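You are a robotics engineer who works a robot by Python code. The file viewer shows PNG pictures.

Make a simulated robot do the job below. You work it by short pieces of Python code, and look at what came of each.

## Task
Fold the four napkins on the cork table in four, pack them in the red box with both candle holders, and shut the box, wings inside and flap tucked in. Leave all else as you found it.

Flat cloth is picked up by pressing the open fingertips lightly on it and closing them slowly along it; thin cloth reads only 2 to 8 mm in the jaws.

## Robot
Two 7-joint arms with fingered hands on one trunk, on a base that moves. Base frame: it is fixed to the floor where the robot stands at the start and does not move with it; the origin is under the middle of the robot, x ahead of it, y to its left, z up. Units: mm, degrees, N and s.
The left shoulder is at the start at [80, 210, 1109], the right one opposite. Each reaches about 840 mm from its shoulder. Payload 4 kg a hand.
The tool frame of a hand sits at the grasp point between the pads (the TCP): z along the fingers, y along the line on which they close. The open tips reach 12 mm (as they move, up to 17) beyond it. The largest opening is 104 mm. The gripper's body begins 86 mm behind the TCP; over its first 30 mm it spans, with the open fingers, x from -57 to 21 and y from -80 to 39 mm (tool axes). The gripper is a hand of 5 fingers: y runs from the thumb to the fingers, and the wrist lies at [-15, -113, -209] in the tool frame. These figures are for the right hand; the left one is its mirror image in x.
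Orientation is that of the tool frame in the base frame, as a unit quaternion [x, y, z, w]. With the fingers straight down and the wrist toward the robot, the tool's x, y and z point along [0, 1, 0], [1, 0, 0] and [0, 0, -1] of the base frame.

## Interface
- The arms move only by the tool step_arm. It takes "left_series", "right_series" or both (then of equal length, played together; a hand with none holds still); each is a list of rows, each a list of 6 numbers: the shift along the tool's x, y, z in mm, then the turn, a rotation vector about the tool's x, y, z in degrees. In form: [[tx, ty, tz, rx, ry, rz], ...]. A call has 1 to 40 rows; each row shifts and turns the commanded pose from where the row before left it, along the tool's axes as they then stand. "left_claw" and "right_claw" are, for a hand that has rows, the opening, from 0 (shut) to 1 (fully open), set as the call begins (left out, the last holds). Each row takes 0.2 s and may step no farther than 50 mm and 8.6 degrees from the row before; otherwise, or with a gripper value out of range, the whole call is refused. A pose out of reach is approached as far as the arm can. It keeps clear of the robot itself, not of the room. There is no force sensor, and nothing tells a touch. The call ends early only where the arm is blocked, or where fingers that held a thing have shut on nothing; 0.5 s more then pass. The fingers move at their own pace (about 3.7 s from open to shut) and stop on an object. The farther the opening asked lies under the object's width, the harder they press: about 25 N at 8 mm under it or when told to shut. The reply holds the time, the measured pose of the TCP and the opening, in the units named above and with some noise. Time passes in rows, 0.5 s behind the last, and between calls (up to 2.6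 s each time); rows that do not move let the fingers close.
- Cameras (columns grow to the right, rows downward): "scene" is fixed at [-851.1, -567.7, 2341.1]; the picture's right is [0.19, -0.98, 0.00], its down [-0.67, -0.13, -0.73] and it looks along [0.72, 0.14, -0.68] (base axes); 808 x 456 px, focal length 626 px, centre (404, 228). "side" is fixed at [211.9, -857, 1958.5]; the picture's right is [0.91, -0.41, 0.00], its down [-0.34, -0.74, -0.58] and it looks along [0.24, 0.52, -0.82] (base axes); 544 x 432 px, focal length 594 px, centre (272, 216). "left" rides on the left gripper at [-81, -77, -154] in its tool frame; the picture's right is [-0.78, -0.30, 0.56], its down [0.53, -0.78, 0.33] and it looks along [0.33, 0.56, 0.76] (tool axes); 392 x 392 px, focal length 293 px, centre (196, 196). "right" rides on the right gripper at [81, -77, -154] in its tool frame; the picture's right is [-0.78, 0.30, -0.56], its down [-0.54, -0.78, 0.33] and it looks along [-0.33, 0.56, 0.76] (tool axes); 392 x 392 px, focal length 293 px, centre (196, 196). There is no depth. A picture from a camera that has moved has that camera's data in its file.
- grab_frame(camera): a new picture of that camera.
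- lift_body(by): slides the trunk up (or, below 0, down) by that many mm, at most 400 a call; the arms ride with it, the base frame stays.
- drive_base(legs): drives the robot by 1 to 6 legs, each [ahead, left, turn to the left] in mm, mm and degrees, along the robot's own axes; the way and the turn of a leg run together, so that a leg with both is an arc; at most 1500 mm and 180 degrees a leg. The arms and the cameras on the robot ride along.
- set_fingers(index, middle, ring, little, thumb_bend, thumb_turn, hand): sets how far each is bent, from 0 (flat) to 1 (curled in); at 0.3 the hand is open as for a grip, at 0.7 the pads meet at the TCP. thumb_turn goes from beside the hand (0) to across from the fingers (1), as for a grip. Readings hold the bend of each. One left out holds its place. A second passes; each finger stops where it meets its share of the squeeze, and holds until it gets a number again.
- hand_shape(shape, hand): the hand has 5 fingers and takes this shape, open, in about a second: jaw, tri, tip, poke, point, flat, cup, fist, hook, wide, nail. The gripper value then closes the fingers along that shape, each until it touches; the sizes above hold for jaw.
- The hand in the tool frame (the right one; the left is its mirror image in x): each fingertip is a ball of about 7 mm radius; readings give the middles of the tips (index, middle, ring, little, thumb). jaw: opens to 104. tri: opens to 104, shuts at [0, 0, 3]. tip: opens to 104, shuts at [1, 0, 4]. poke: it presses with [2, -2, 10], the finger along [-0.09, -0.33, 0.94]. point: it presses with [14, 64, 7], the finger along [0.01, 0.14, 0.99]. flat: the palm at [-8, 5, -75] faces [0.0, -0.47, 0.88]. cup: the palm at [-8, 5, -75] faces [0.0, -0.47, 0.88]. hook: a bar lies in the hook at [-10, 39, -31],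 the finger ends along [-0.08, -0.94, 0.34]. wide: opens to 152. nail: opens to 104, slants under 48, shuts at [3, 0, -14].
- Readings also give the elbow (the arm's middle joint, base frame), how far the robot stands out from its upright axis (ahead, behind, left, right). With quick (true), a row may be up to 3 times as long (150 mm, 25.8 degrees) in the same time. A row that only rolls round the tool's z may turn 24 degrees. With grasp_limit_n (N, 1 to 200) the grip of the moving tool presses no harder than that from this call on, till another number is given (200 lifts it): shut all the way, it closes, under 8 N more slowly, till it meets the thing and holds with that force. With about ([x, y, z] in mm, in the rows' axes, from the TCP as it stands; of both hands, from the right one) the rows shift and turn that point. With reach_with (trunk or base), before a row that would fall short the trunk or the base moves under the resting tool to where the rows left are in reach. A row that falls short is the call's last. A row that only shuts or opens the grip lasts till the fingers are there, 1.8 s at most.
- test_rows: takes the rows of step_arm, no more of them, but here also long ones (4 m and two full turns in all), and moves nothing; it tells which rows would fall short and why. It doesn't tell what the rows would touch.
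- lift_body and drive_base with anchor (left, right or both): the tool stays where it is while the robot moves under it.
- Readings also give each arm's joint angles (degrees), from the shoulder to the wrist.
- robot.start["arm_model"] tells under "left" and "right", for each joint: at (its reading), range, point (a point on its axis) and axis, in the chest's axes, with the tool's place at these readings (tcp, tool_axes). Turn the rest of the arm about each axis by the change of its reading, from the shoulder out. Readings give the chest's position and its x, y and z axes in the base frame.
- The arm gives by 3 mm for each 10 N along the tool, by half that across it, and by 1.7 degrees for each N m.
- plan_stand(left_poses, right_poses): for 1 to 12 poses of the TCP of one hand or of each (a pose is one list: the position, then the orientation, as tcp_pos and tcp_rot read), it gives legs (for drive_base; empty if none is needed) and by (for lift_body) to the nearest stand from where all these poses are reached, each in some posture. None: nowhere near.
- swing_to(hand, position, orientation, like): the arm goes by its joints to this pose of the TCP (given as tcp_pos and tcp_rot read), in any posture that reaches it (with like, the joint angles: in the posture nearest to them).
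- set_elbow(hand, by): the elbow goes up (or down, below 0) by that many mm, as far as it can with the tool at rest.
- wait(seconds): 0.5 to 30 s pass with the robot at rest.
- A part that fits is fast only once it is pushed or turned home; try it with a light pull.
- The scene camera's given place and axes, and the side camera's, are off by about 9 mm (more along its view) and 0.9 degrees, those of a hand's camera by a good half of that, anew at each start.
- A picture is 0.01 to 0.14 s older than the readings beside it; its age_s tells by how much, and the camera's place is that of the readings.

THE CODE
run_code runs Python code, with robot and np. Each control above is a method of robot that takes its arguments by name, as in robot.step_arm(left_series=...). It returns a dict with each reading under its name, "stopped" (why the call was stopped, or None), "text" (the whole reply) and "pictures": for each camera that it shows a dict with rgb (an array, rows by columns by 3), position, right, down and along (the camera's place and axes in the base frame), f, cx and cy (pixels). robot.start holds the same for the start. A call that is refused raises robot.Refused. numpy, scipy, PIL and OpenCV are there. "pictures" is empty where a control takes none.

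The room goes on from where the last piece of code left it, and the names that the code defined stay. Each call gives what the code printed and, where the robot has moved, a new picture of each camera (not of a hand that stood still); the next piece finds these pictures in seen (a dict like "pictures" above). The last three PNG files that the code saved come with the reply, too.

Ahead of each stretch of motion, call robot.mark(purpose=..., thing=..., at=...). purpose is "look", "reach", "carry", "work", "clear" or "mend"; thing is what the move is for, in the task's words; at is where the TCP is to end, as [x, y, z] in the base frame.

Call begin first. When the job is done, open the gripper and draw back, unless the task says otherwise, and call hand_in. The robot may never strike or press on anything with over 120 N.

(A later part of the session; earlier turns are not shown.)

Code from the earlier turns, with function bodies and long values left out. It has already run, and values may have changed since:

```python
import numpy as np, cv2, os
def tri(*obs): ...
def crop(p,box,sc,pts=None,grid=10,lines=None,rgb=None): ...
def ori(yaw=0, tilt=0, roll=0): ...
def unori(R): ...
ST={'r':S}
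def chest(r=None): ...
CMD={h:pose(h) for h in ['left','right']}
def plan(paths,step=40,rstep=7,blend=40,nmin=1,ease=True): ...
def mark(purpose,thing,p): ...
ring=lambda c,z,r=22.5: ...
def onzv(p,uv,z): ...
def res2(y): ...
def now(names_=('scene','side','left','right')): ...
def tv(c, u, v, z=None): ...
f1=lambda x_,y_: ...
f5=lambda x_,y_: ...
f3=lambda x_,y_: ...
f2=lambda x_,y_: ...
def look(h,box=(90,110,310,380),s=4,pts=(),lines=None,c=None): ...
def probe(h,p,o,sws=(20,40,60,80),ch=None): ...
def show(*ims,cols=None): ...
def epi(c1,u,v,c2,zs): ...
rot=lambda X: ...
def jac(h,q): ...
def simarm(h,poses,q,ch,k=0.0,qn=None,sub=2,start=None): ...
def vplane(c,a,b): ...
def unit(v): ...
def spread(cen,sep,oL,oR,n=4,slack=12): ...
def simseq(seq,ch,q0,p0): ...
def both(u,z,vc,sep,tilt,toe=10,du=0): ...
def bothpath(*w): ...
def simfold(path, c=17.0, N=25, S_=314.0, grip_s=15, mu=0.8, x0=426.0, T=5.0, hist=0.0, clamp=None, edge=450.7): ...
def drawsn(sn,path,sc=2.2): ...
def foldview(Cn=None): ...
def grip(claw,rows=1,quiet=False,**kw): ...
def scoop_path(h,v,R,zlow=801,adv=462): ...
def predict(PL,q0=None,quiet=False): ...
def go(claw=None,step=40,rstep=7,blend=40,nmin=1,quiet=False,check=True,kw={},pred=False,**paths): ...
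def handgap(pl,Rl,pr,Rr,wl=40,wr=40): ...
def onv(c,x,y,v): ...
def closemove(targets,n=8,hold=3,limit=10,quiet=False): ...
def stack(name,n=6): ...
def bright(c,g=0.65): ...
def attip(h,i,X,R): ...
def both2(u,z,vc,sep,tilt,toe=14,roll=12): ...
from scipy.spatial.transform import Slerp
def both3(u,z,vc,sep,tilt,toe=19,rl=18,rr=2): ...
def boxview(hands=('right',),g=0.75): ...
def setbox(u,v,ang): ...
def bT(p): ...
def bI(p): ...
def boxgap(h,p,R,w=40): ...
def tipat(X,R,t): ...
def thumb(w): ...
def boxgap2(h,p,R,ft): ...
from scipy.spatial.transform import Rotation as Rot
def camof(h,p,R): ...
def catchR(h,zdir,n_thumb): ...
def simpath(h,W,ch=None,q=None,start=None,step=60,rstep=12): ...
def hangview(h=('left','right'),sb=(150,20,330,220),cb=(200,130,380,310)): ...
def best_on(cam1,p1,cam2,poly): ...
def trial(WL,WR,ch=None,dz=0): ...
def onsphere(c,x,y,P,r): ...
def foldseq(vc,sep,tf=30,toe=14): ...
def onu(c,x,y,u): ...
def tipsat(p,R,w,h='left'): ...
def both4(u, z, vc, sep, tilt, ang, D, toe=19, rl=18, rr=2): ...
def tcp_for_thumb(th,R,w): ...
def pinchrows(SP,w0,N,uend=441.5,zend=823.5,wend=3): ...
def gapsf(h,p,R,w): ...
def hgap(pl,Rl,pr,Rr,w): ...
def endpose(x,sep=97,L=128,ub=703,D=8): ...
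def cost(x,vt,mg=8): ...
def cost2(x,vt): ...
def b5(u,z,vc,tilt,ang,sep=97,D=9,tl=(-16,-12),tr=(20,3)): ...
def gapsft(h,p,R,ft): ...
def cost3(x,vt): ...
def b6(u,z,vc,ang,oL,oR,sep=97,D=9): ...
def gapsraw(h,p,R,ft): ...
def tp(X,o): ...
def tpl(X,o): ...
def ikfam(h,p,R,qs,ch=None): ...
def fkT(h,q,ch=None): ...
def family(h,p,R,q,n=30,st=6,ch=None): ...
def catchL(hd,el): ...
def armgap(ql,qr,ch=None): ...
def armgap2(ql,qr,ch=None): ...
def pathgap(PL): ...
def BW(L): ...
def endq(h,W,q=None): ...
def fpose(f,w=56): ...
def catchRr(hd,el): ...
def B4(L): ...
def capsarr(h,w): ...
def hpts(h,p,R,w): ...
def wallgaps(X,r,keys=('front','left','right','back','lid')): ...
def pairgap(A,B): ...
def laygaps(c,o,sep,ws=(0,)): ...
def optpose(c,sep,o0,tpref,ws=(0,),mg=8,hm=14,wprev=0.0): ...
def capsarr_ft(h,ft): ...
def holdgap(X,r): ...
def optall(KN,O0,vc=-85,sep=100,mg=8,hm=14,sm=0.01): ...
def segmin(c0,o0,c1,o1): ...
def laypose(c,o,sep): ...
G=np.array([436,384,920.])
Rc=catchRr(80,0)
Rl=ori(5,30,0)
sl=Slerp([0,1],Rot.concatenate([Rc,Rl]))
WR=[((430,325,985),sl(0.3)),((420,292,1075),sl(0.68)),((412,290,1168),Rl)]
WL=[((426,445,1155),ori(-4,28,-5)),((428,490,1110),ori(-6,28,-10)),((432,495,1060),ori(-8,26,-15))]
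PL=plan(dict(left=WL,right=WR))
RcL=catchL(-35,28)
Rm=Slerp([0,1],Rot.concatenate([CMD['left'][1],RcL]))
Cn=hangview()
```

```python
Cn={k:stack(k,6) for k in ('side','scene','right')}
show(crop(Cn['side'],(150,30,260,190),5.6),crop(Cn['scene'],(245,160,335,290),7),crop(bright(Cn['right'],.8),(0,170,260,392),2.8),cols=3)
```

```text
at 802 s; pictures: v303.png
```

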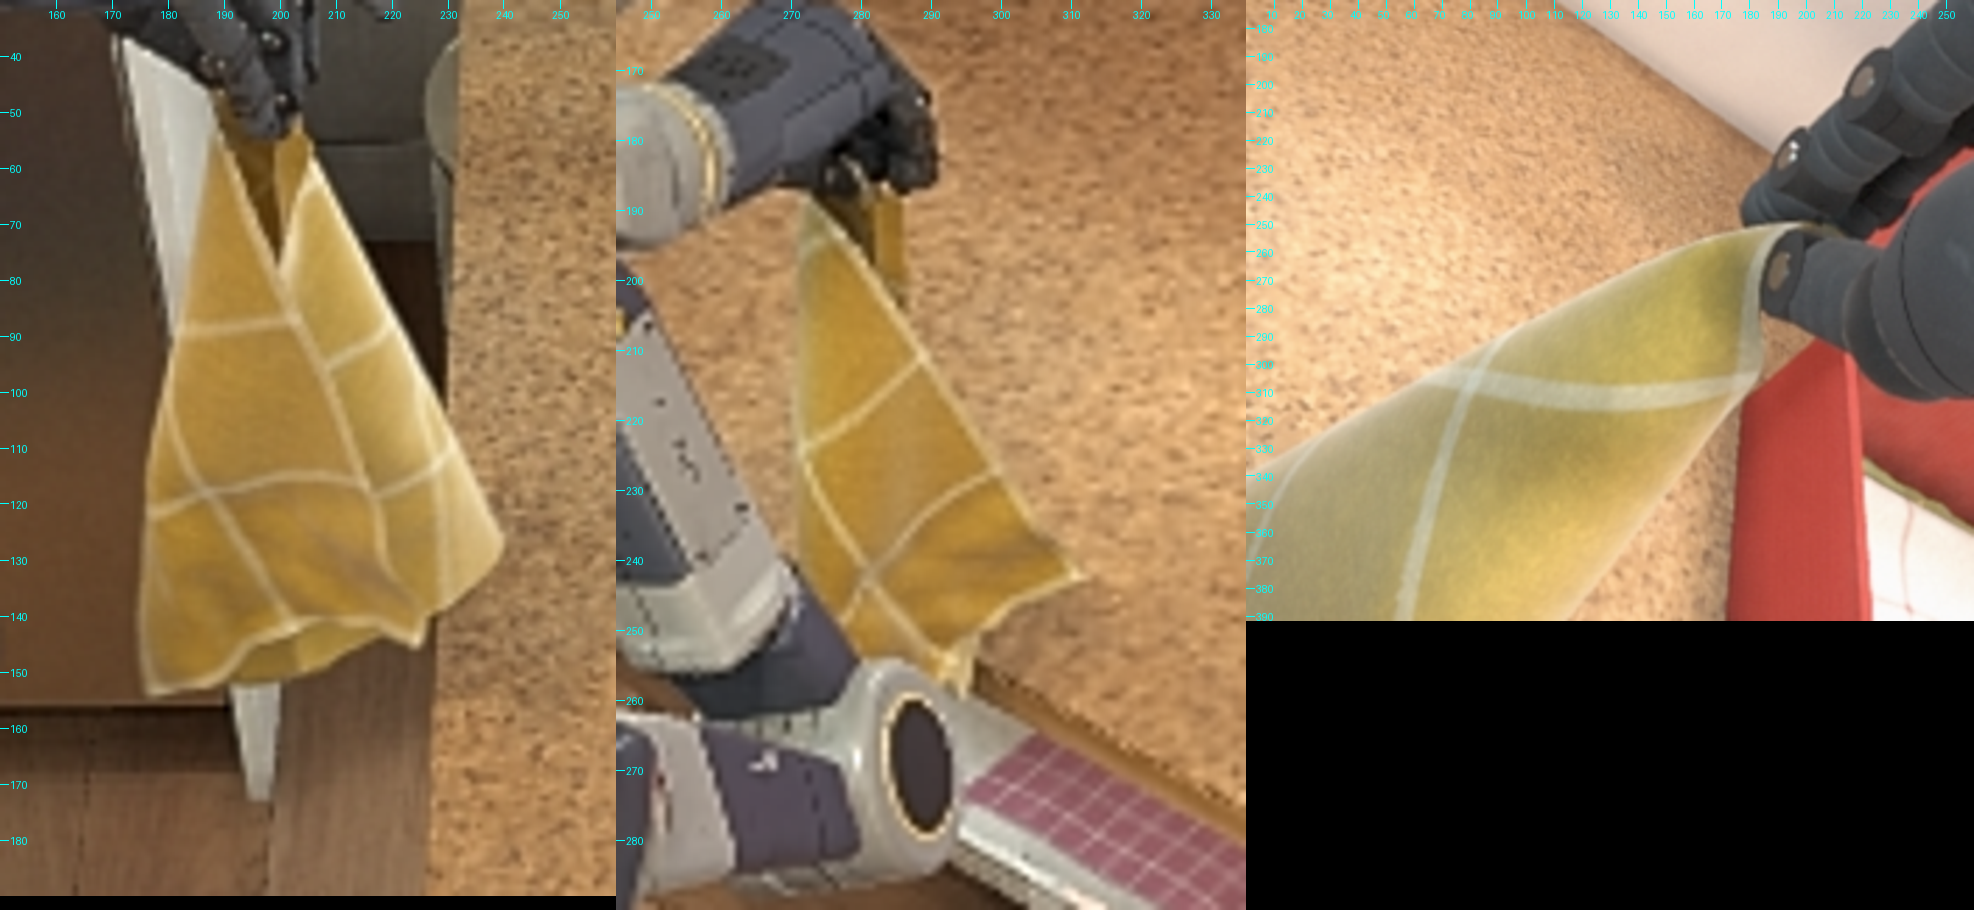

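```python
for nm,a,b in [('top',(189,52),(272.5,188)),('s1',(202,87),(289,211)),('s2',(217,118),(299.5,227)),('B',(224.5,145),(312,242)),('cross',(187,118),(280.5,243.5)),('s1 in',(182,89),(272,224)),('bottom stripe',(202.5,141),(290,254))]:
    print(nm,tri((Cn['side'],*a),(Cn['scene'],*b)))
print('hem1',tri((Cn['right'],183,305),(Cn['side'],202,87)),tri((Cn['right'],183,305),(Cn['side'],189,52)))
show(crop(Cn['side'],(165,35,250,165),8),crop(Cn['scene'],(255,170,325,275),10))
```

```text
top (array([ 391.9,  293. , 1148. ]), [8.0, 8.0])
s1 (array([ 411.6,  264.7, 1066.7]), [0.1, 0.1])
s2 (array([437.9, 257.8, 981.6]), [1.6, 1.6])
B (array([451.9, 226.8, 923.1]), [0.1, 0.1])
cross (array([365.8, 278. , 958. ]), [1.0, 1.0])
s1 in (array([ 362.4,  295.2, 1033.4]), [0.2, 0.2])
bottom stripe (array([395. , 275.7, 885.3]), [1.5, 1.5])
hem1 (array([ 426.2,  246.3, 1097.4]), [14.7, 14.7]) (array([ 391.6,  282.2, 1146.6]), [0.2, 0.2])
at 802 s; pictures: v304.png
```

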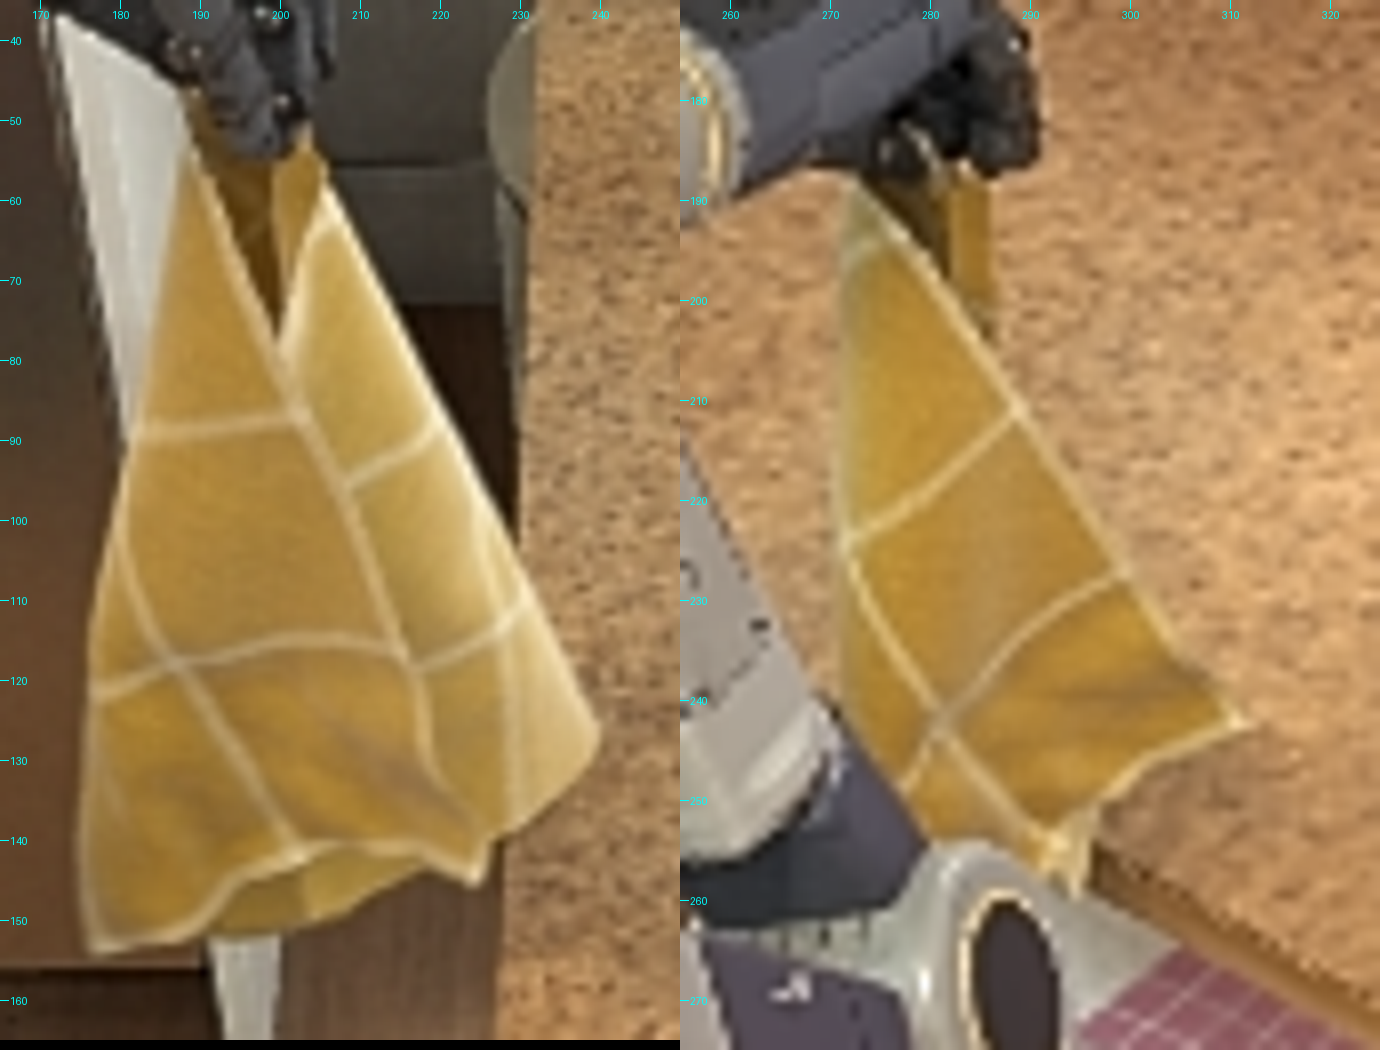

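```python
q0={h:np.array(ST['r'][h+'_joint angles']) for h in ('left','right')};p0=dict(CMD)
P0=CMD['right'][0];Bv=np.array([452,227,923.])-P0
for yaw,tilt,P in [(90,30,(400,330,1215)),(90,35,(420,330,1230)),(105,35,(400,340,1220)),(80,35,(400,320,1220))]:
    P=np.array(P,float);Zr=Rot.from_euler('z',yaw-5,degrees=True);B=P+Zr.apply(Bv);hd=-30+yaw-5-180
    for el in (-15,):
        Rc=catchL(hd,el);Gl=B+Rc.apply([0,0,22]);pre=Gl-Rc.apply([0,0,70])
        sl=Slerp([0,1],Rot.concatenate([CMD['left'][1],Rc]))
        print(yaw,tilt,P,'B',B.round(),'hd',hd,'wrist',(Gl+Rc.apply([15,-113,-209])).round())
        simseq([('turn',dict(right=[(P,ori(yaw,tilt,0))],left=[((500,520,1000),sl(0.5)),(pre,Rc)])),('in',dict(left=[(Gl,Rc)]))],chest(),q0,p0)
```

```text
90 30 [ 400.  330. 1215.] B [466. 364. 970.] hd -125 wrist [475. 574. 907.]
Traceback (most recent call last):
  File "code448", line 9, in <module>
    simseq([('turn',dict(right=[(P,ori(yaw,tilt,0))],left=[((500,520,1000),sl(0.5)),(pre,Rc)])),('in',dict(left=[(Gl,Rc)]))],chest(),q0,p0)
    ~~~~~~^^^^^^^^^^^^^^^^^^^^^^^^^^^^^^^^^^^^^^^^^^^^^^^^^^^^^^^^^^^^^^^^^^^^^^^^^^^^^^^^^^^^^^^^^^^^^^^^^^^^^^^^^^^^^^^^^^^^^^^^^^^^^^^^^
  File "code57", line 6, in simseq
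    CMD.update(P);PL=plan(paths)
                     ~~~~^^^^^^^
  File "code10", line 37, in plan
    ss=np.linspace(0,n,60*n+1);D={h:[f(s) for s in ss] for h,f in F.items()}
                                     ~^^^
  File "code10", line 24, in f
    a,b=blend[k]
        ~~~~~^^^
KeyError: 1
at 802 s; pictures: none, as the robot has not moved
```

```python
for yaw,tilt,P in [(90,30,(400,330,1215)),(90,35,(420,330,1230)),(105,35,(400,340,1220)),(80,35,(400,320,1220))]:
    P=np.array(P,float);Zr=Rot.from_euler('z',yaw-5,degrees=True);B=P+Zr.apply(Bv);hd=-30+yaw-5-180
    for el in (-15,):
        Rc=catchL(hd,el);Gl=B+Rc.apply([0,0,22]);pre=Gl-Rc.apply([0,0,70])
        sl=Slerp([0,1],Rot.concatenate([CMD['left'][1],Rc]))
        print(yaw,tilt,P,'B',B.round(),'hd',hd,'wrist',(Gl+Rc.apply([15,-113,-209])).round())
        simseq([('turn',dict(right=[((P+P0)/2,ori((yaw+5)/2,tilt,0)),(P,ori(yaw,tilt,0))],left=[((500,520,1000),sl(0.5)),(pre,Rc)])),('in',dict(left=[(Gl,Rc)]))],chest(),q0,p0)
```

```text
90 30 [ 400.  330. 1215.] B [466. 364. 970.] hd -125 wrist [475. 574. 907.]
turn     right q [  -8   68    9   83   70 -115  -33] elb [ 285  157 1070] minz 1004 maxv 173 marg [ 91  56 128  24  94   0 139] j6max -107 j2min 53
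turn     left  q [  14   53  -28   12  123 -100  -16] elb [ 238  600 1004] minz 898 maxv 647 marg [ 52  71 110  10  41  15 126] j6max -61 j2min 7
in       left  q [ 17  38 -30  43 121 -87  -4] elb [178 596 951] minz 951 maxv 602 marg [ 90  75 117  18  41  19 160] j6max -87 j2min 38
90 35 [ 420.  330. 1230.] B [486. 364. 985.] hd -125 wrist [495. 574. 922.]
turn     right q [  -6   70    8   78   73 -110  -35] elb [ 289  146 1075] minz 1000 maxv 172 marg [ 91  54 128  24  91   4 137] j6max -101 j2min 53
turn     left  q [   9   63  -27    2  124 -103  -20] elb [ 270  586 1044] minz 898 maxv 649 marg [ 52  61 110   0  40  12 126] j6max -61 j2min 7
in       left  q [ 15  43 -28  38 122 -87  -4] elb [198 594 965] minz 965 maxv 597 marg [ 92  68 119   9  41  17 158] j6max -87 j2min 43
105 35 [ 400.  340. 1220.] B [455. 390. 975.] hd -110 wrist [409. 595. 912.]
turn     right q [  -7   71    7   69   82 -115  -42] elb [ 292  152 1084] minz 997 maxv 172 marg [ 91  53 128  23  82   0 130] j6max -101 j2min 52
turn     left  q [ 32  33 -31  49 120 -83  -4] elb [137 622 936] minz 897 maxv 628 marg [ 52  73 110  24  44  32 125] j6max -61 j2min 7
in       left  q [ 29  25 -33  63 117 -73   0] elb [109 601 918] minz 918 maxv 618 marg [ 76  91 114  50  44  34 169] j6max -73 j2min 25
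80 35 [ 400.  320. 1220.] B [471. 342. 975.] hd -135 wrist [516. 547. 912.]
turn     right q [  -5   63    9   93   68 -109  -26] elb [ 275  144 1046] minz 998 maxv 173 marg [ 91  61 127  23  96   4 146] j6max -102 j2min 52
turn     left  q [  15   40  -20   37  128 -102   -3] elb [ 314  502 1181] minz 898 maxv 657 marg [ 52  42 110   0  36   0 126] j6max -62 j2min 7
in       left  q [  8  48 -26  26 120 -97  -7] elb [226 573 985] minz 985 maxv 573 marg [ 99  56 121   0  44   1 142] j6max -97 j2min 48
at 802 s; pictures: none, as the robot has not moved
```

```python
P=np.array([395,340,1215.]);Rc=catchL(-100,-10);sl=Slerp([0,1],Rot.concatenate([CMD['left'][1],Rc]))
paths=dict(right=[((P+P0)/2,ori(56,38,0)),(P,ori(108,42,0))],left=[((485,540,995),sl(0.5)),((470,490,960),Rc)])
PL=plan(paths,rstep=5);predict(PL);pathgap(PL)
```

```text
pred right q [  -7   68    9   69   87 -114  -45] elb [ 284.  151. 1066.] counter gap 643 table/box gap 133 margins [ 91  56 127  22  77   1 127] max j6 -98 min j2 50
 pred left q [ 42  29 -31  58 113 -80  -2] elb [104. 630. 925.] counter gap 180 table/box gap 289 margins [ 51  72 110  24  51  35 125] max j6 -61 min j2 6
[184, 202, 224, 246, 268, 290, 312, 333, 338, 341, 344, 346, 348, 350, 351, 352, 353, 354, 354, 354, 354, 354, 353] worst pair (9, 9)
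at 802 s; pictures: none, as the robot has not moved
```

```python
paths['right'][-1]=(P,ori(105,44,0))
mark('reach','yellow napkin',(455,380,975))
go(**paths,rstep=5.5)
Cn=hangview(sb=(150,0,330,200))
```

```text
t=806.2 stopped=None base [-61. 323.] hd 0.0 chest z 1198
  left [470.4 489.7 959.4] [171.4 178.7 -79.9] w 39.7 err [ 0.4 -0.3 -0.6] elb [103. 626. 925.] q [ 42  28 -30  58 113 -80  -2]
  right [ 395.   340.  1214.6] [105.   44.1  -0.1] w 0.0 err [ 0.   0.  -0.4] elb [ 279.  104. 1052.] q [   2   65   -5   73   98 -103  -43]
at 807 s; pictures: scene, right, left, side, v305.png
```

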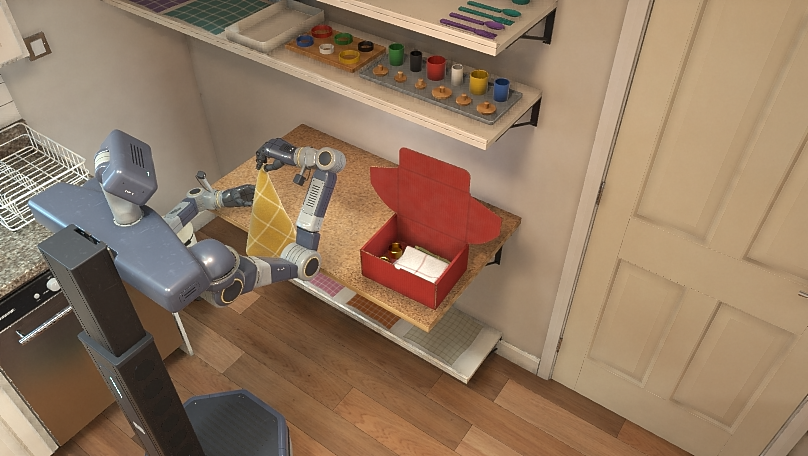

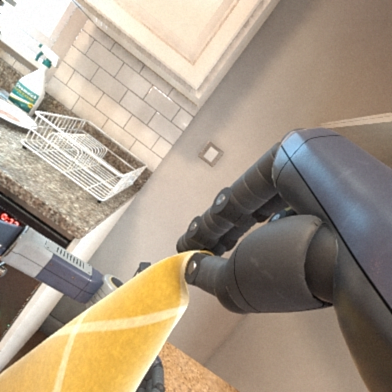

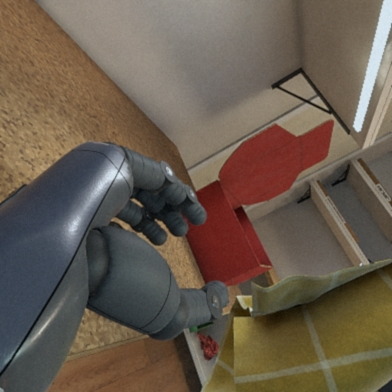

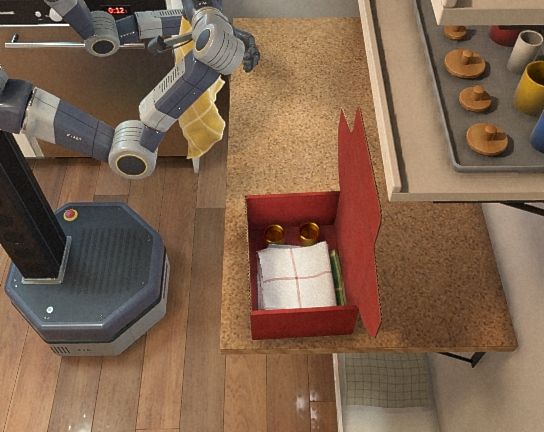

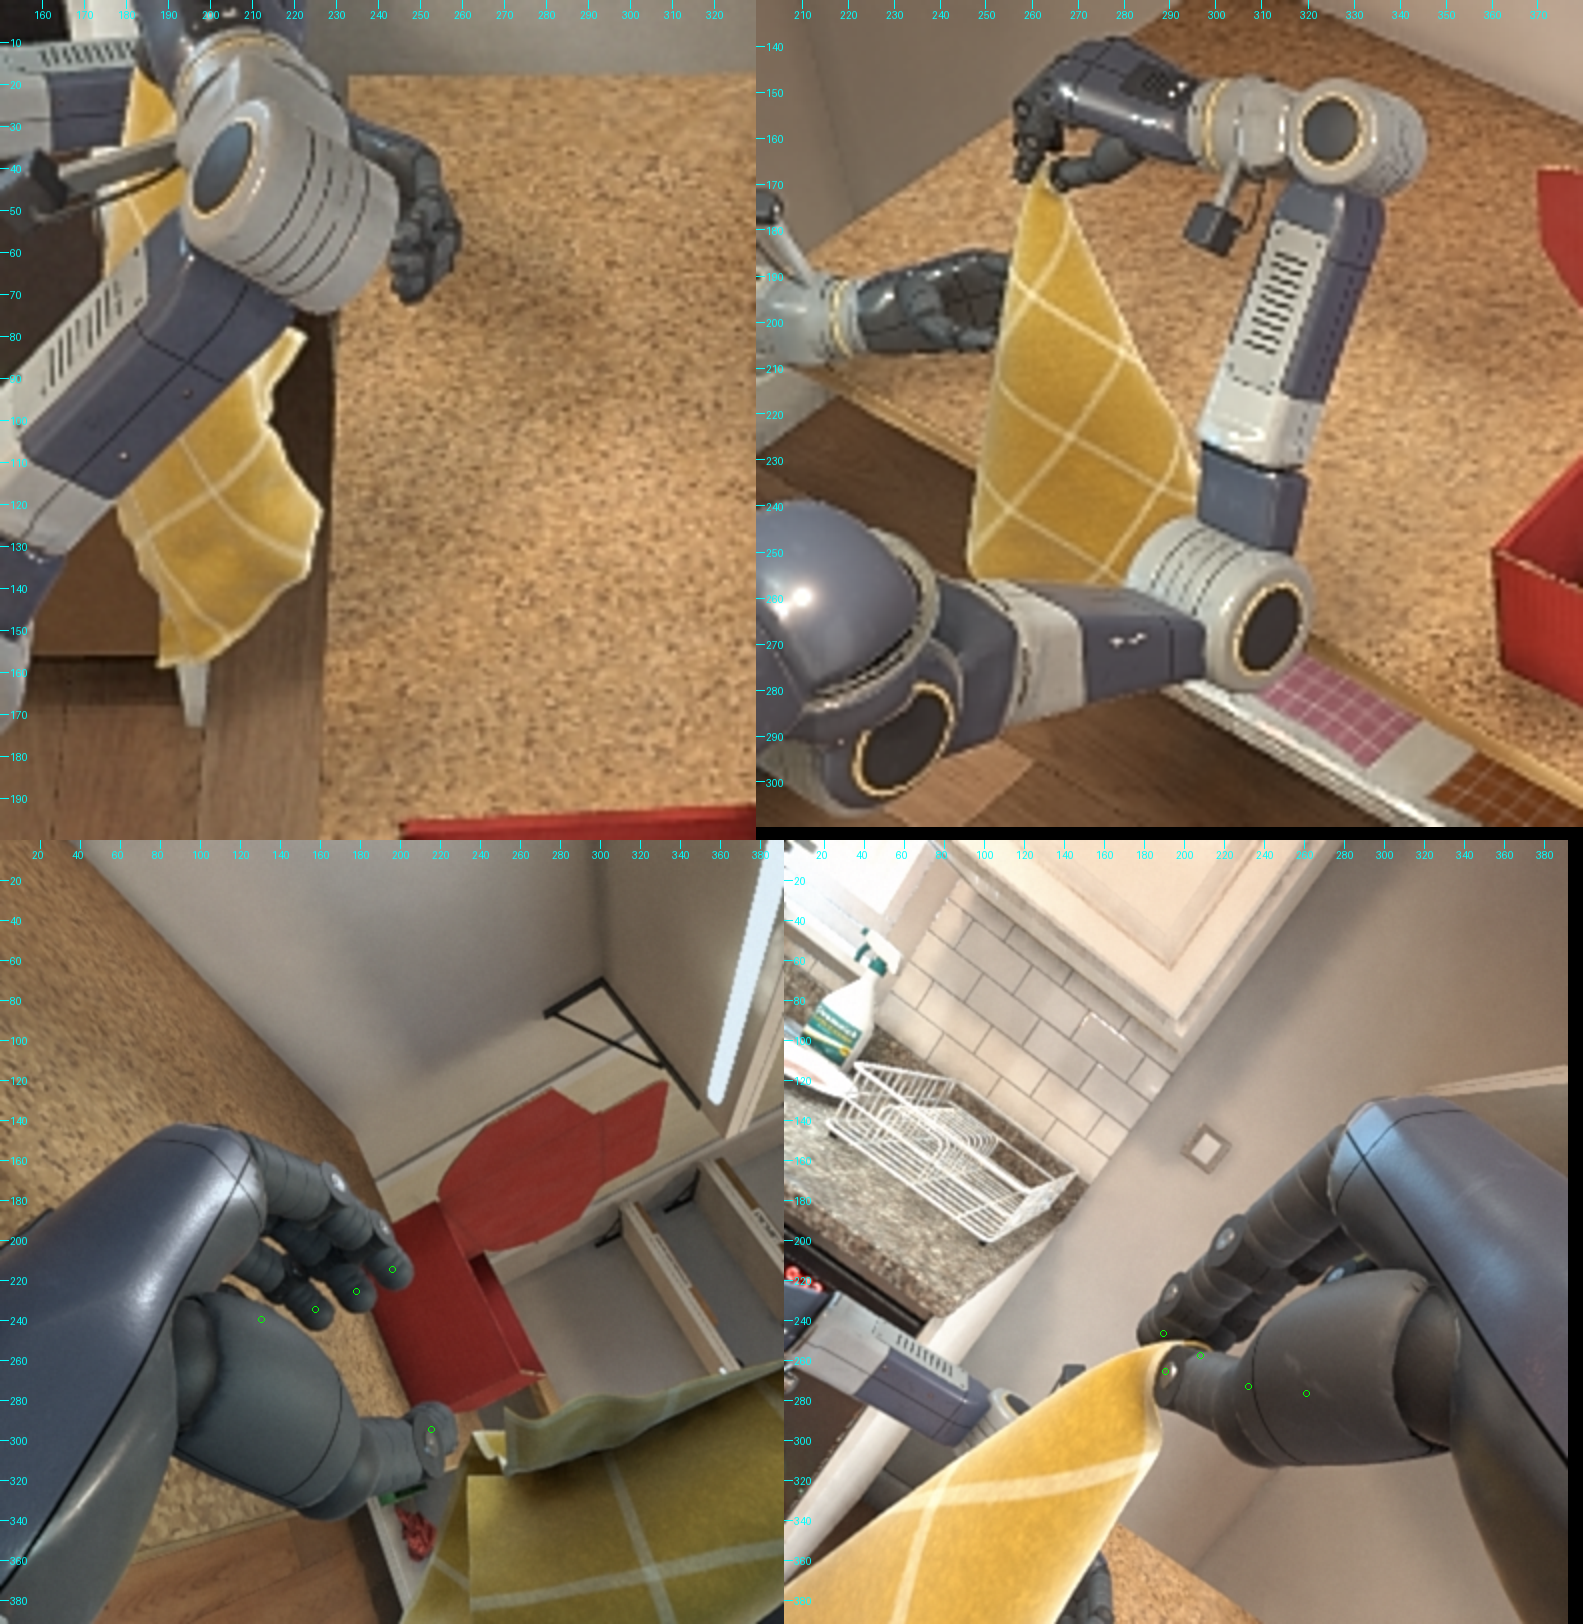

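```python
Cn={k:stack(k,6) for k in ('side','scene','left')}
show(crop(Cn['side'],(160,0,260,150),6),crop(Cn['scene'],(230,140,320,270),7),crop(bright(Cn['left'],.8),(100,60,392,392),2.7),cols=3)
```

```text
scaled 0.986
at 807 s; pictures: v306.png
```

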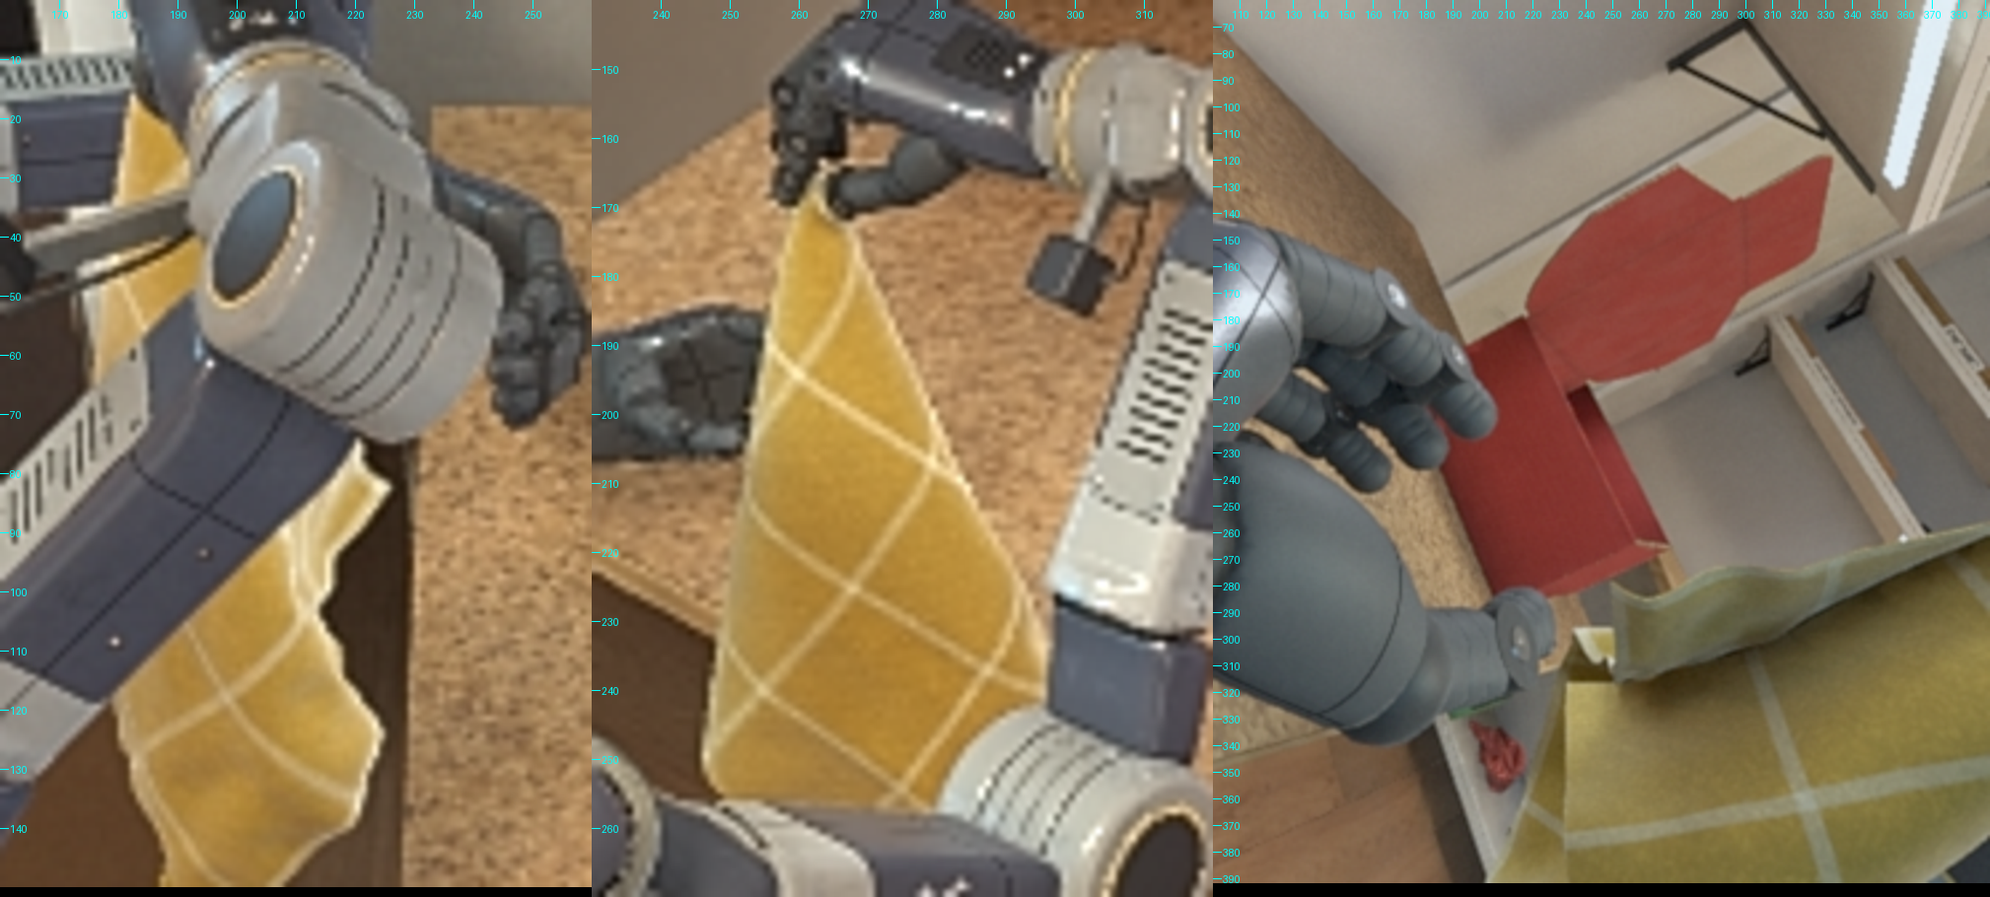

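```python
show(crop(Cn['side'],(195,60,240,125),14),crop(bright(Cn['left'],.7),(210,240,392,360),6.5),cols=2)
for s in [(225.5,82),(220,74),(214,103),(224,124)]:
    print(s,[(q,tri((Cn['left'],*q),(Cn['side'],*s))) for q in [(251,279),(253,316),(237,297),(290,272)]])
```

```text
(225.5, 82) [((251, 279), (array([451.2, 389.2, 966.7]), [0.5, 0.5])), ((253, 316), (array([436.2, 402.5, 955.9]), [14.3, 14.3])), ((237, 297), (array([445.4, 405.7, 951.6]), [4.8, 4.8])), ((290, 272), (array([449.7, 353.7, 999.1]), [5.2, 5.2]))]
(220, 74) [((251, 279), (array([443.2, 413.4, 970.8]), [5.3, 5.3])), ((253, 316), (array([429.5, 424.7, 961.1]), [7.2, 7.2])), ((237, 297), (array([437.8, 428.4, 957.1]), [1.5, 1.5])), ((290, 272), (array([ 442.1,  379.7, 1000.4]), [0.9, 0.9]))]
(214, 103) [((251, 279), (array([441. , 329.1, 957.4]), [15.1, 15.1])), ((253, 316), (array([422.7, 341.7, 944.3]), [1.6, 1.6])), ((237, 297), (array([433.9, 347.2, 938.9]), [10.2, 10.2])), ((290, 272), (array([439.7, 287.6, 997. ]), [8.8, 8.8]))]
(224, 124) [((251, 279), (array([456.1, 270.3, 947.2]), [5.3, 5.3])), ((253, 316), (array([434.8, 286. , 931.6]), [14.5, 14.5])), ((237, 297), (array([448. , 290.9, 925.1]), [0.7, 0.7])), ((290, 272), (array([453.8, 225.3, 993.8]), [1.6, 1.6]))]
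at 807 s; pictures: v307.png
```

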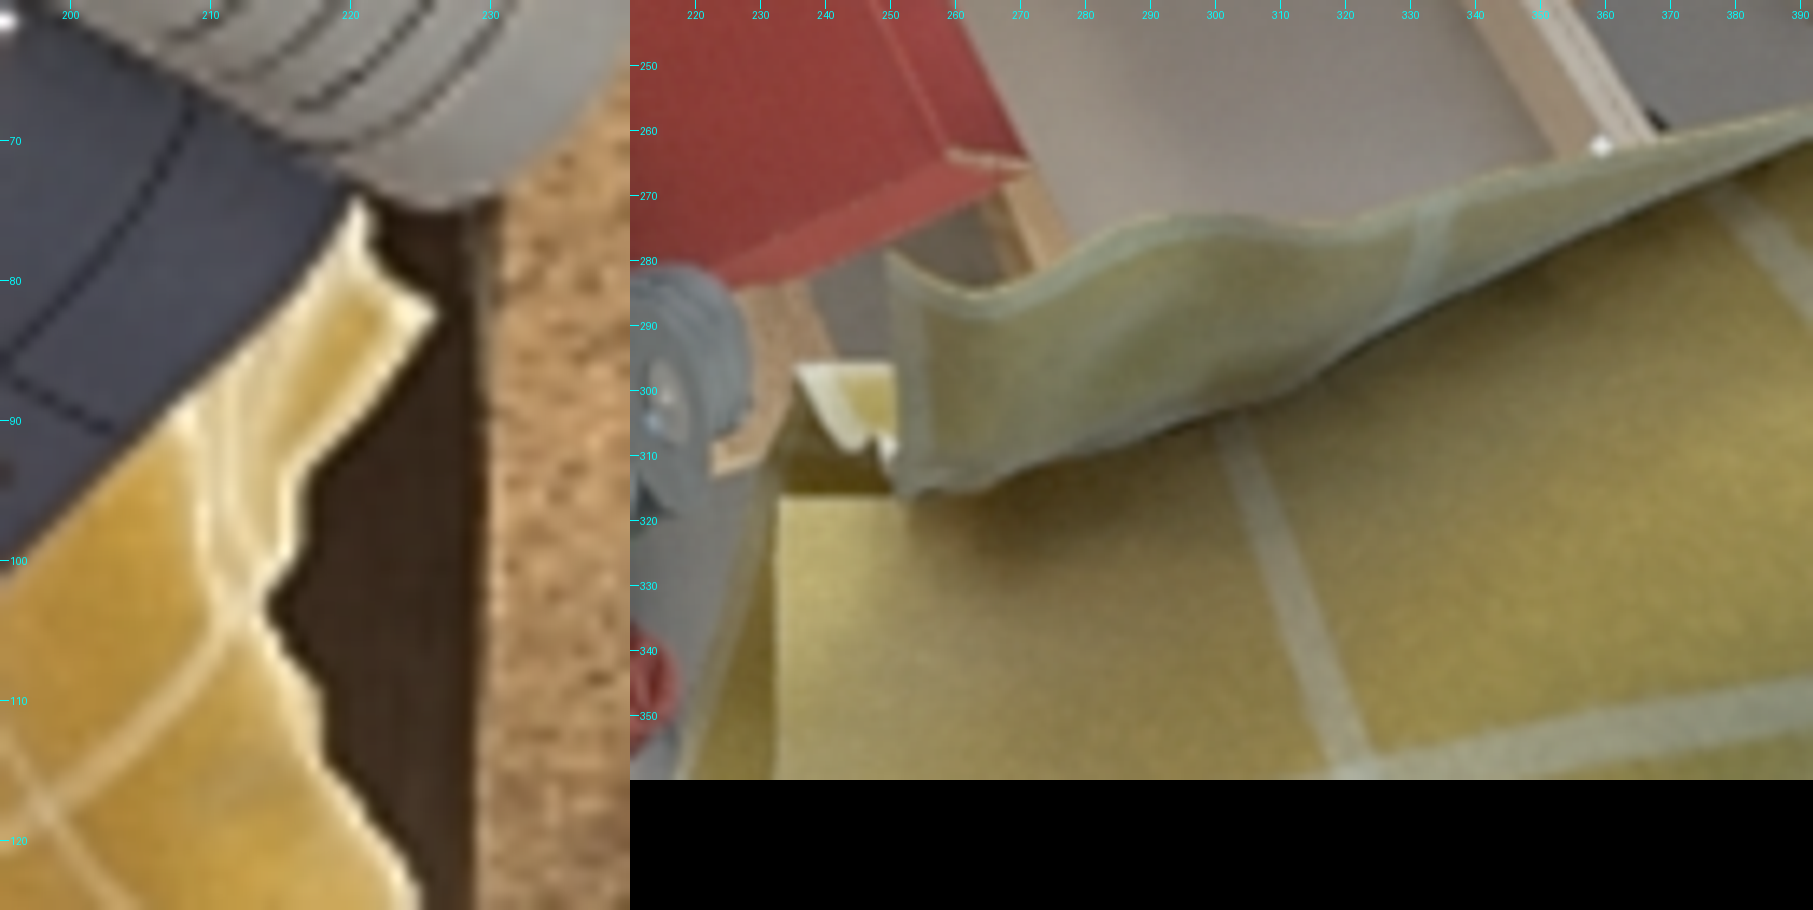

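```python
Rc=catchL(-119,-14);Gl=np.array([436.5,373.5,974.])-Rc.apply([0,0,3.5])
mark('reach','yellow napkin',Gl)
go(left=[(Gl-Rc.apply([0,0,55]),Rc),(Gl-Rc.apply([0,0,22]),Rc)],claw={'left':0.36},step=[22,14],blend=15,pred=True)
Cn={k:stack(k,6) for k in ('side','scene','left')}
T=tipsat(Gl,Rc,38,'left')
show(crop(Cn['side'],(190,45,260,130),10,pts=list(T)),crop(bright(Cn['left'],.7),(140,160,392,392),4,pts=list(T)+[Gl+Rc.apply([0,0,3.5])]),cols=2)
```

```text
pred left q [ 28  34 -34  50 120 -86  -3] elb [148. 618. 939.] counter gap 178 table/box gap 242 margins [ 67  86 113  39  42  25 166] max j6 -82 min j2 30
t=808.8 stopped=None base [-61. 323.] hd 0.0 chest z 1198
  left [448.8 394.7 967.4] [150.9 179.9 -76. ] w 37.6 err [ 0.3 -0.5 -0.4] elb [146. 617. 940.] q [ 28  34 -34  50 121 -86  -3]
  right [ 395.4  339.9 1214.2] [104.9  44.1  -0. ] w 0.0 err [ 0.4 -0.1 -0.8] elb [ 279.  104. 1052.] q [   2   65   -5   73   98 -103  -43]
at 809 s; pictures: scene, left, side, v308.png
```

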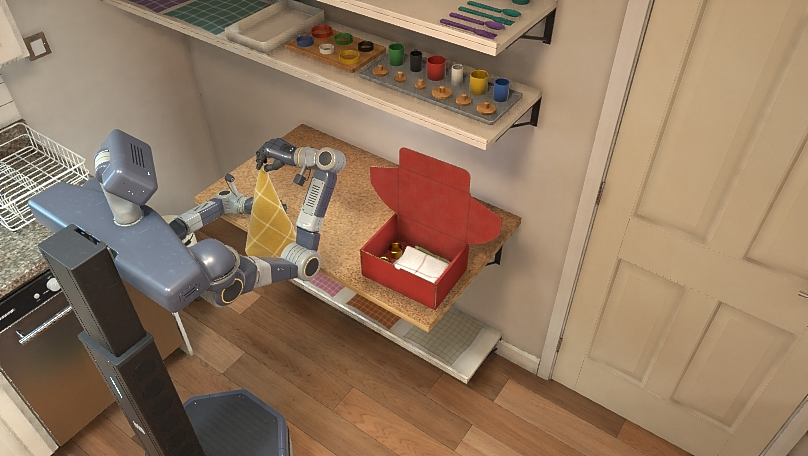

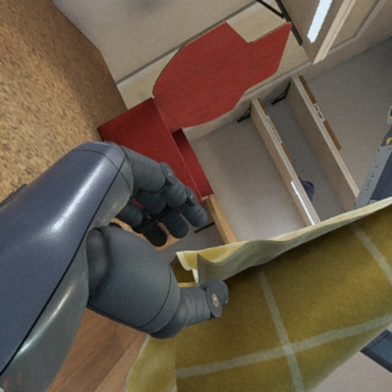

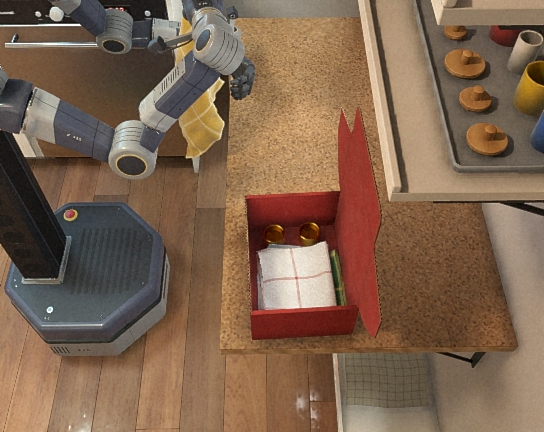

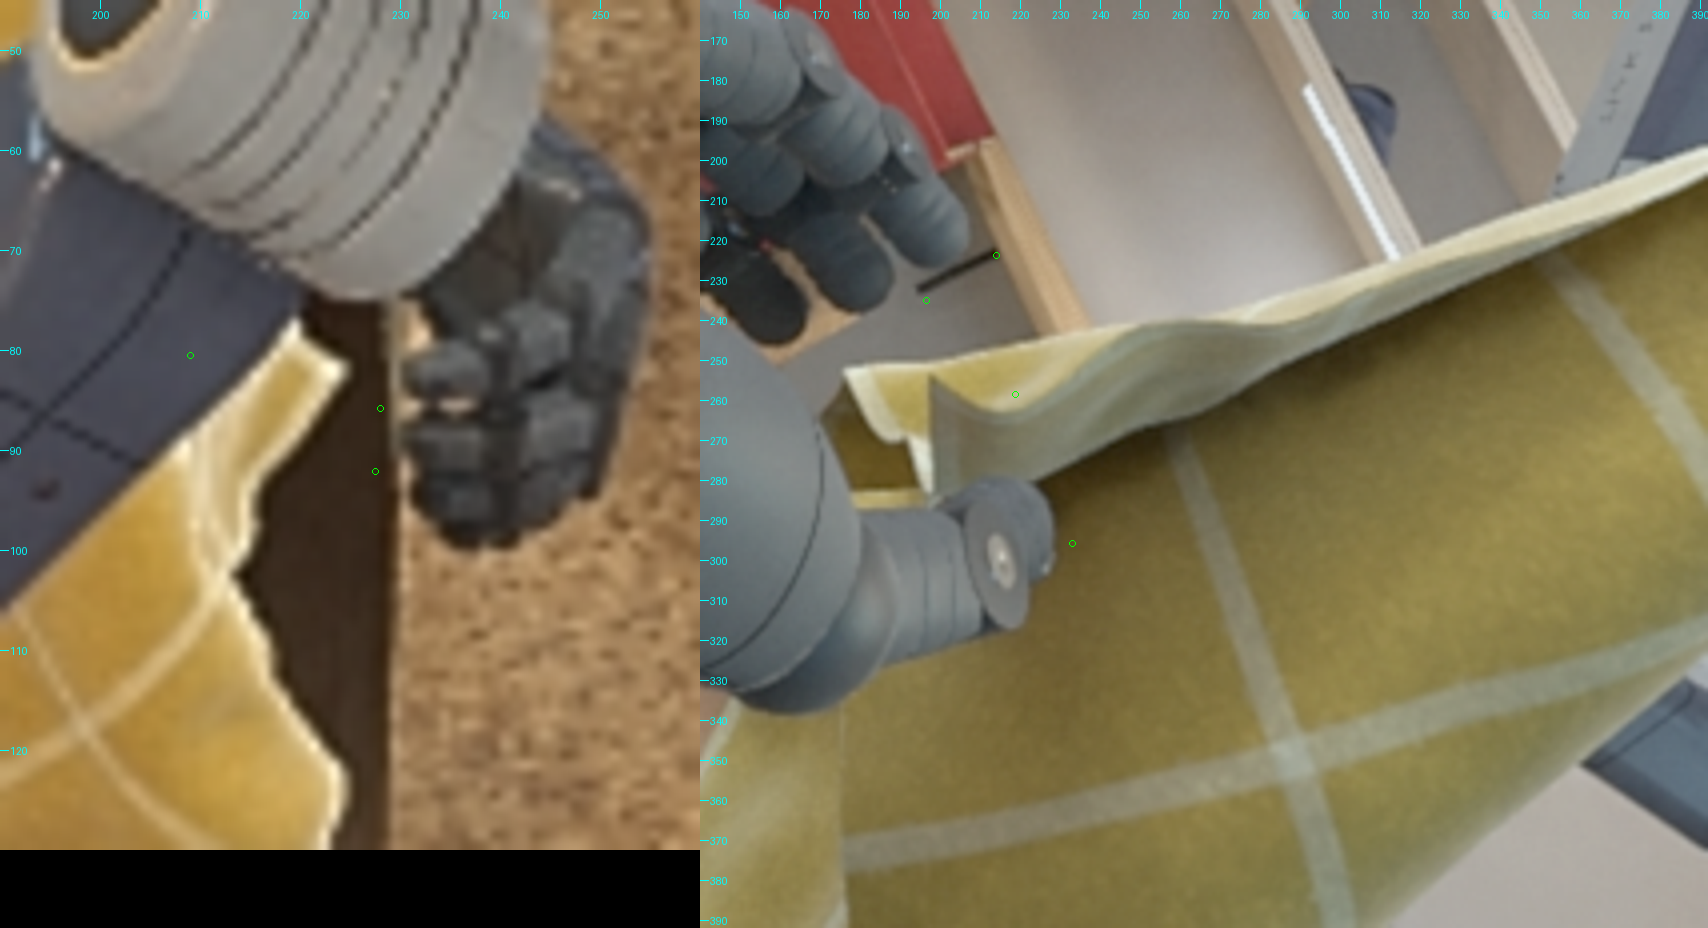

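```python
B=tri((Cn['left'],197.5,254),(Cn['side'],224.7,82));print(B)
Gl=Gl+(B[0]-[451.2,389.2,966.7])*np.array([1,0.5,0.5]);print(Gl)
go(left=[(Gl,Rc)],step=11)
Cn={k:stack(k,6) for k in ('side','left')}
show(crop(Cn['side'],(190,45,260,130),10),crop(bright(Cn['left'],.7),(120,160,340,380),4,pts=[Gl+Rc.apply([0,0,3.5])]),cols=2)
```

```text
(array([448.5, 391. , 965.4]), [1.1, 1.1])
[435.45 377.37 972.5 ]
t=809.8 stopped=None base [-61. 323.] hd 0.0 chest z 1198
  left [435.4 376.8 971.7] [150.9 179.9 -76. ] w 37.6 err [-0.1 -0.6 -0.8] elb [131. 609. 931.] q [ 29  30 -35  56 119 -84  -1]
  right [ 395.3  339.9 1214.4] [105.1  44.1   0. ] w 0.0 err [ 0.3 -0.1 -0.6] elb [ 279.  104. 1052.] q [   2   65   -5   73   98 -103  -43]
at 810 s; pictures: scene, left, side, v309.png
```

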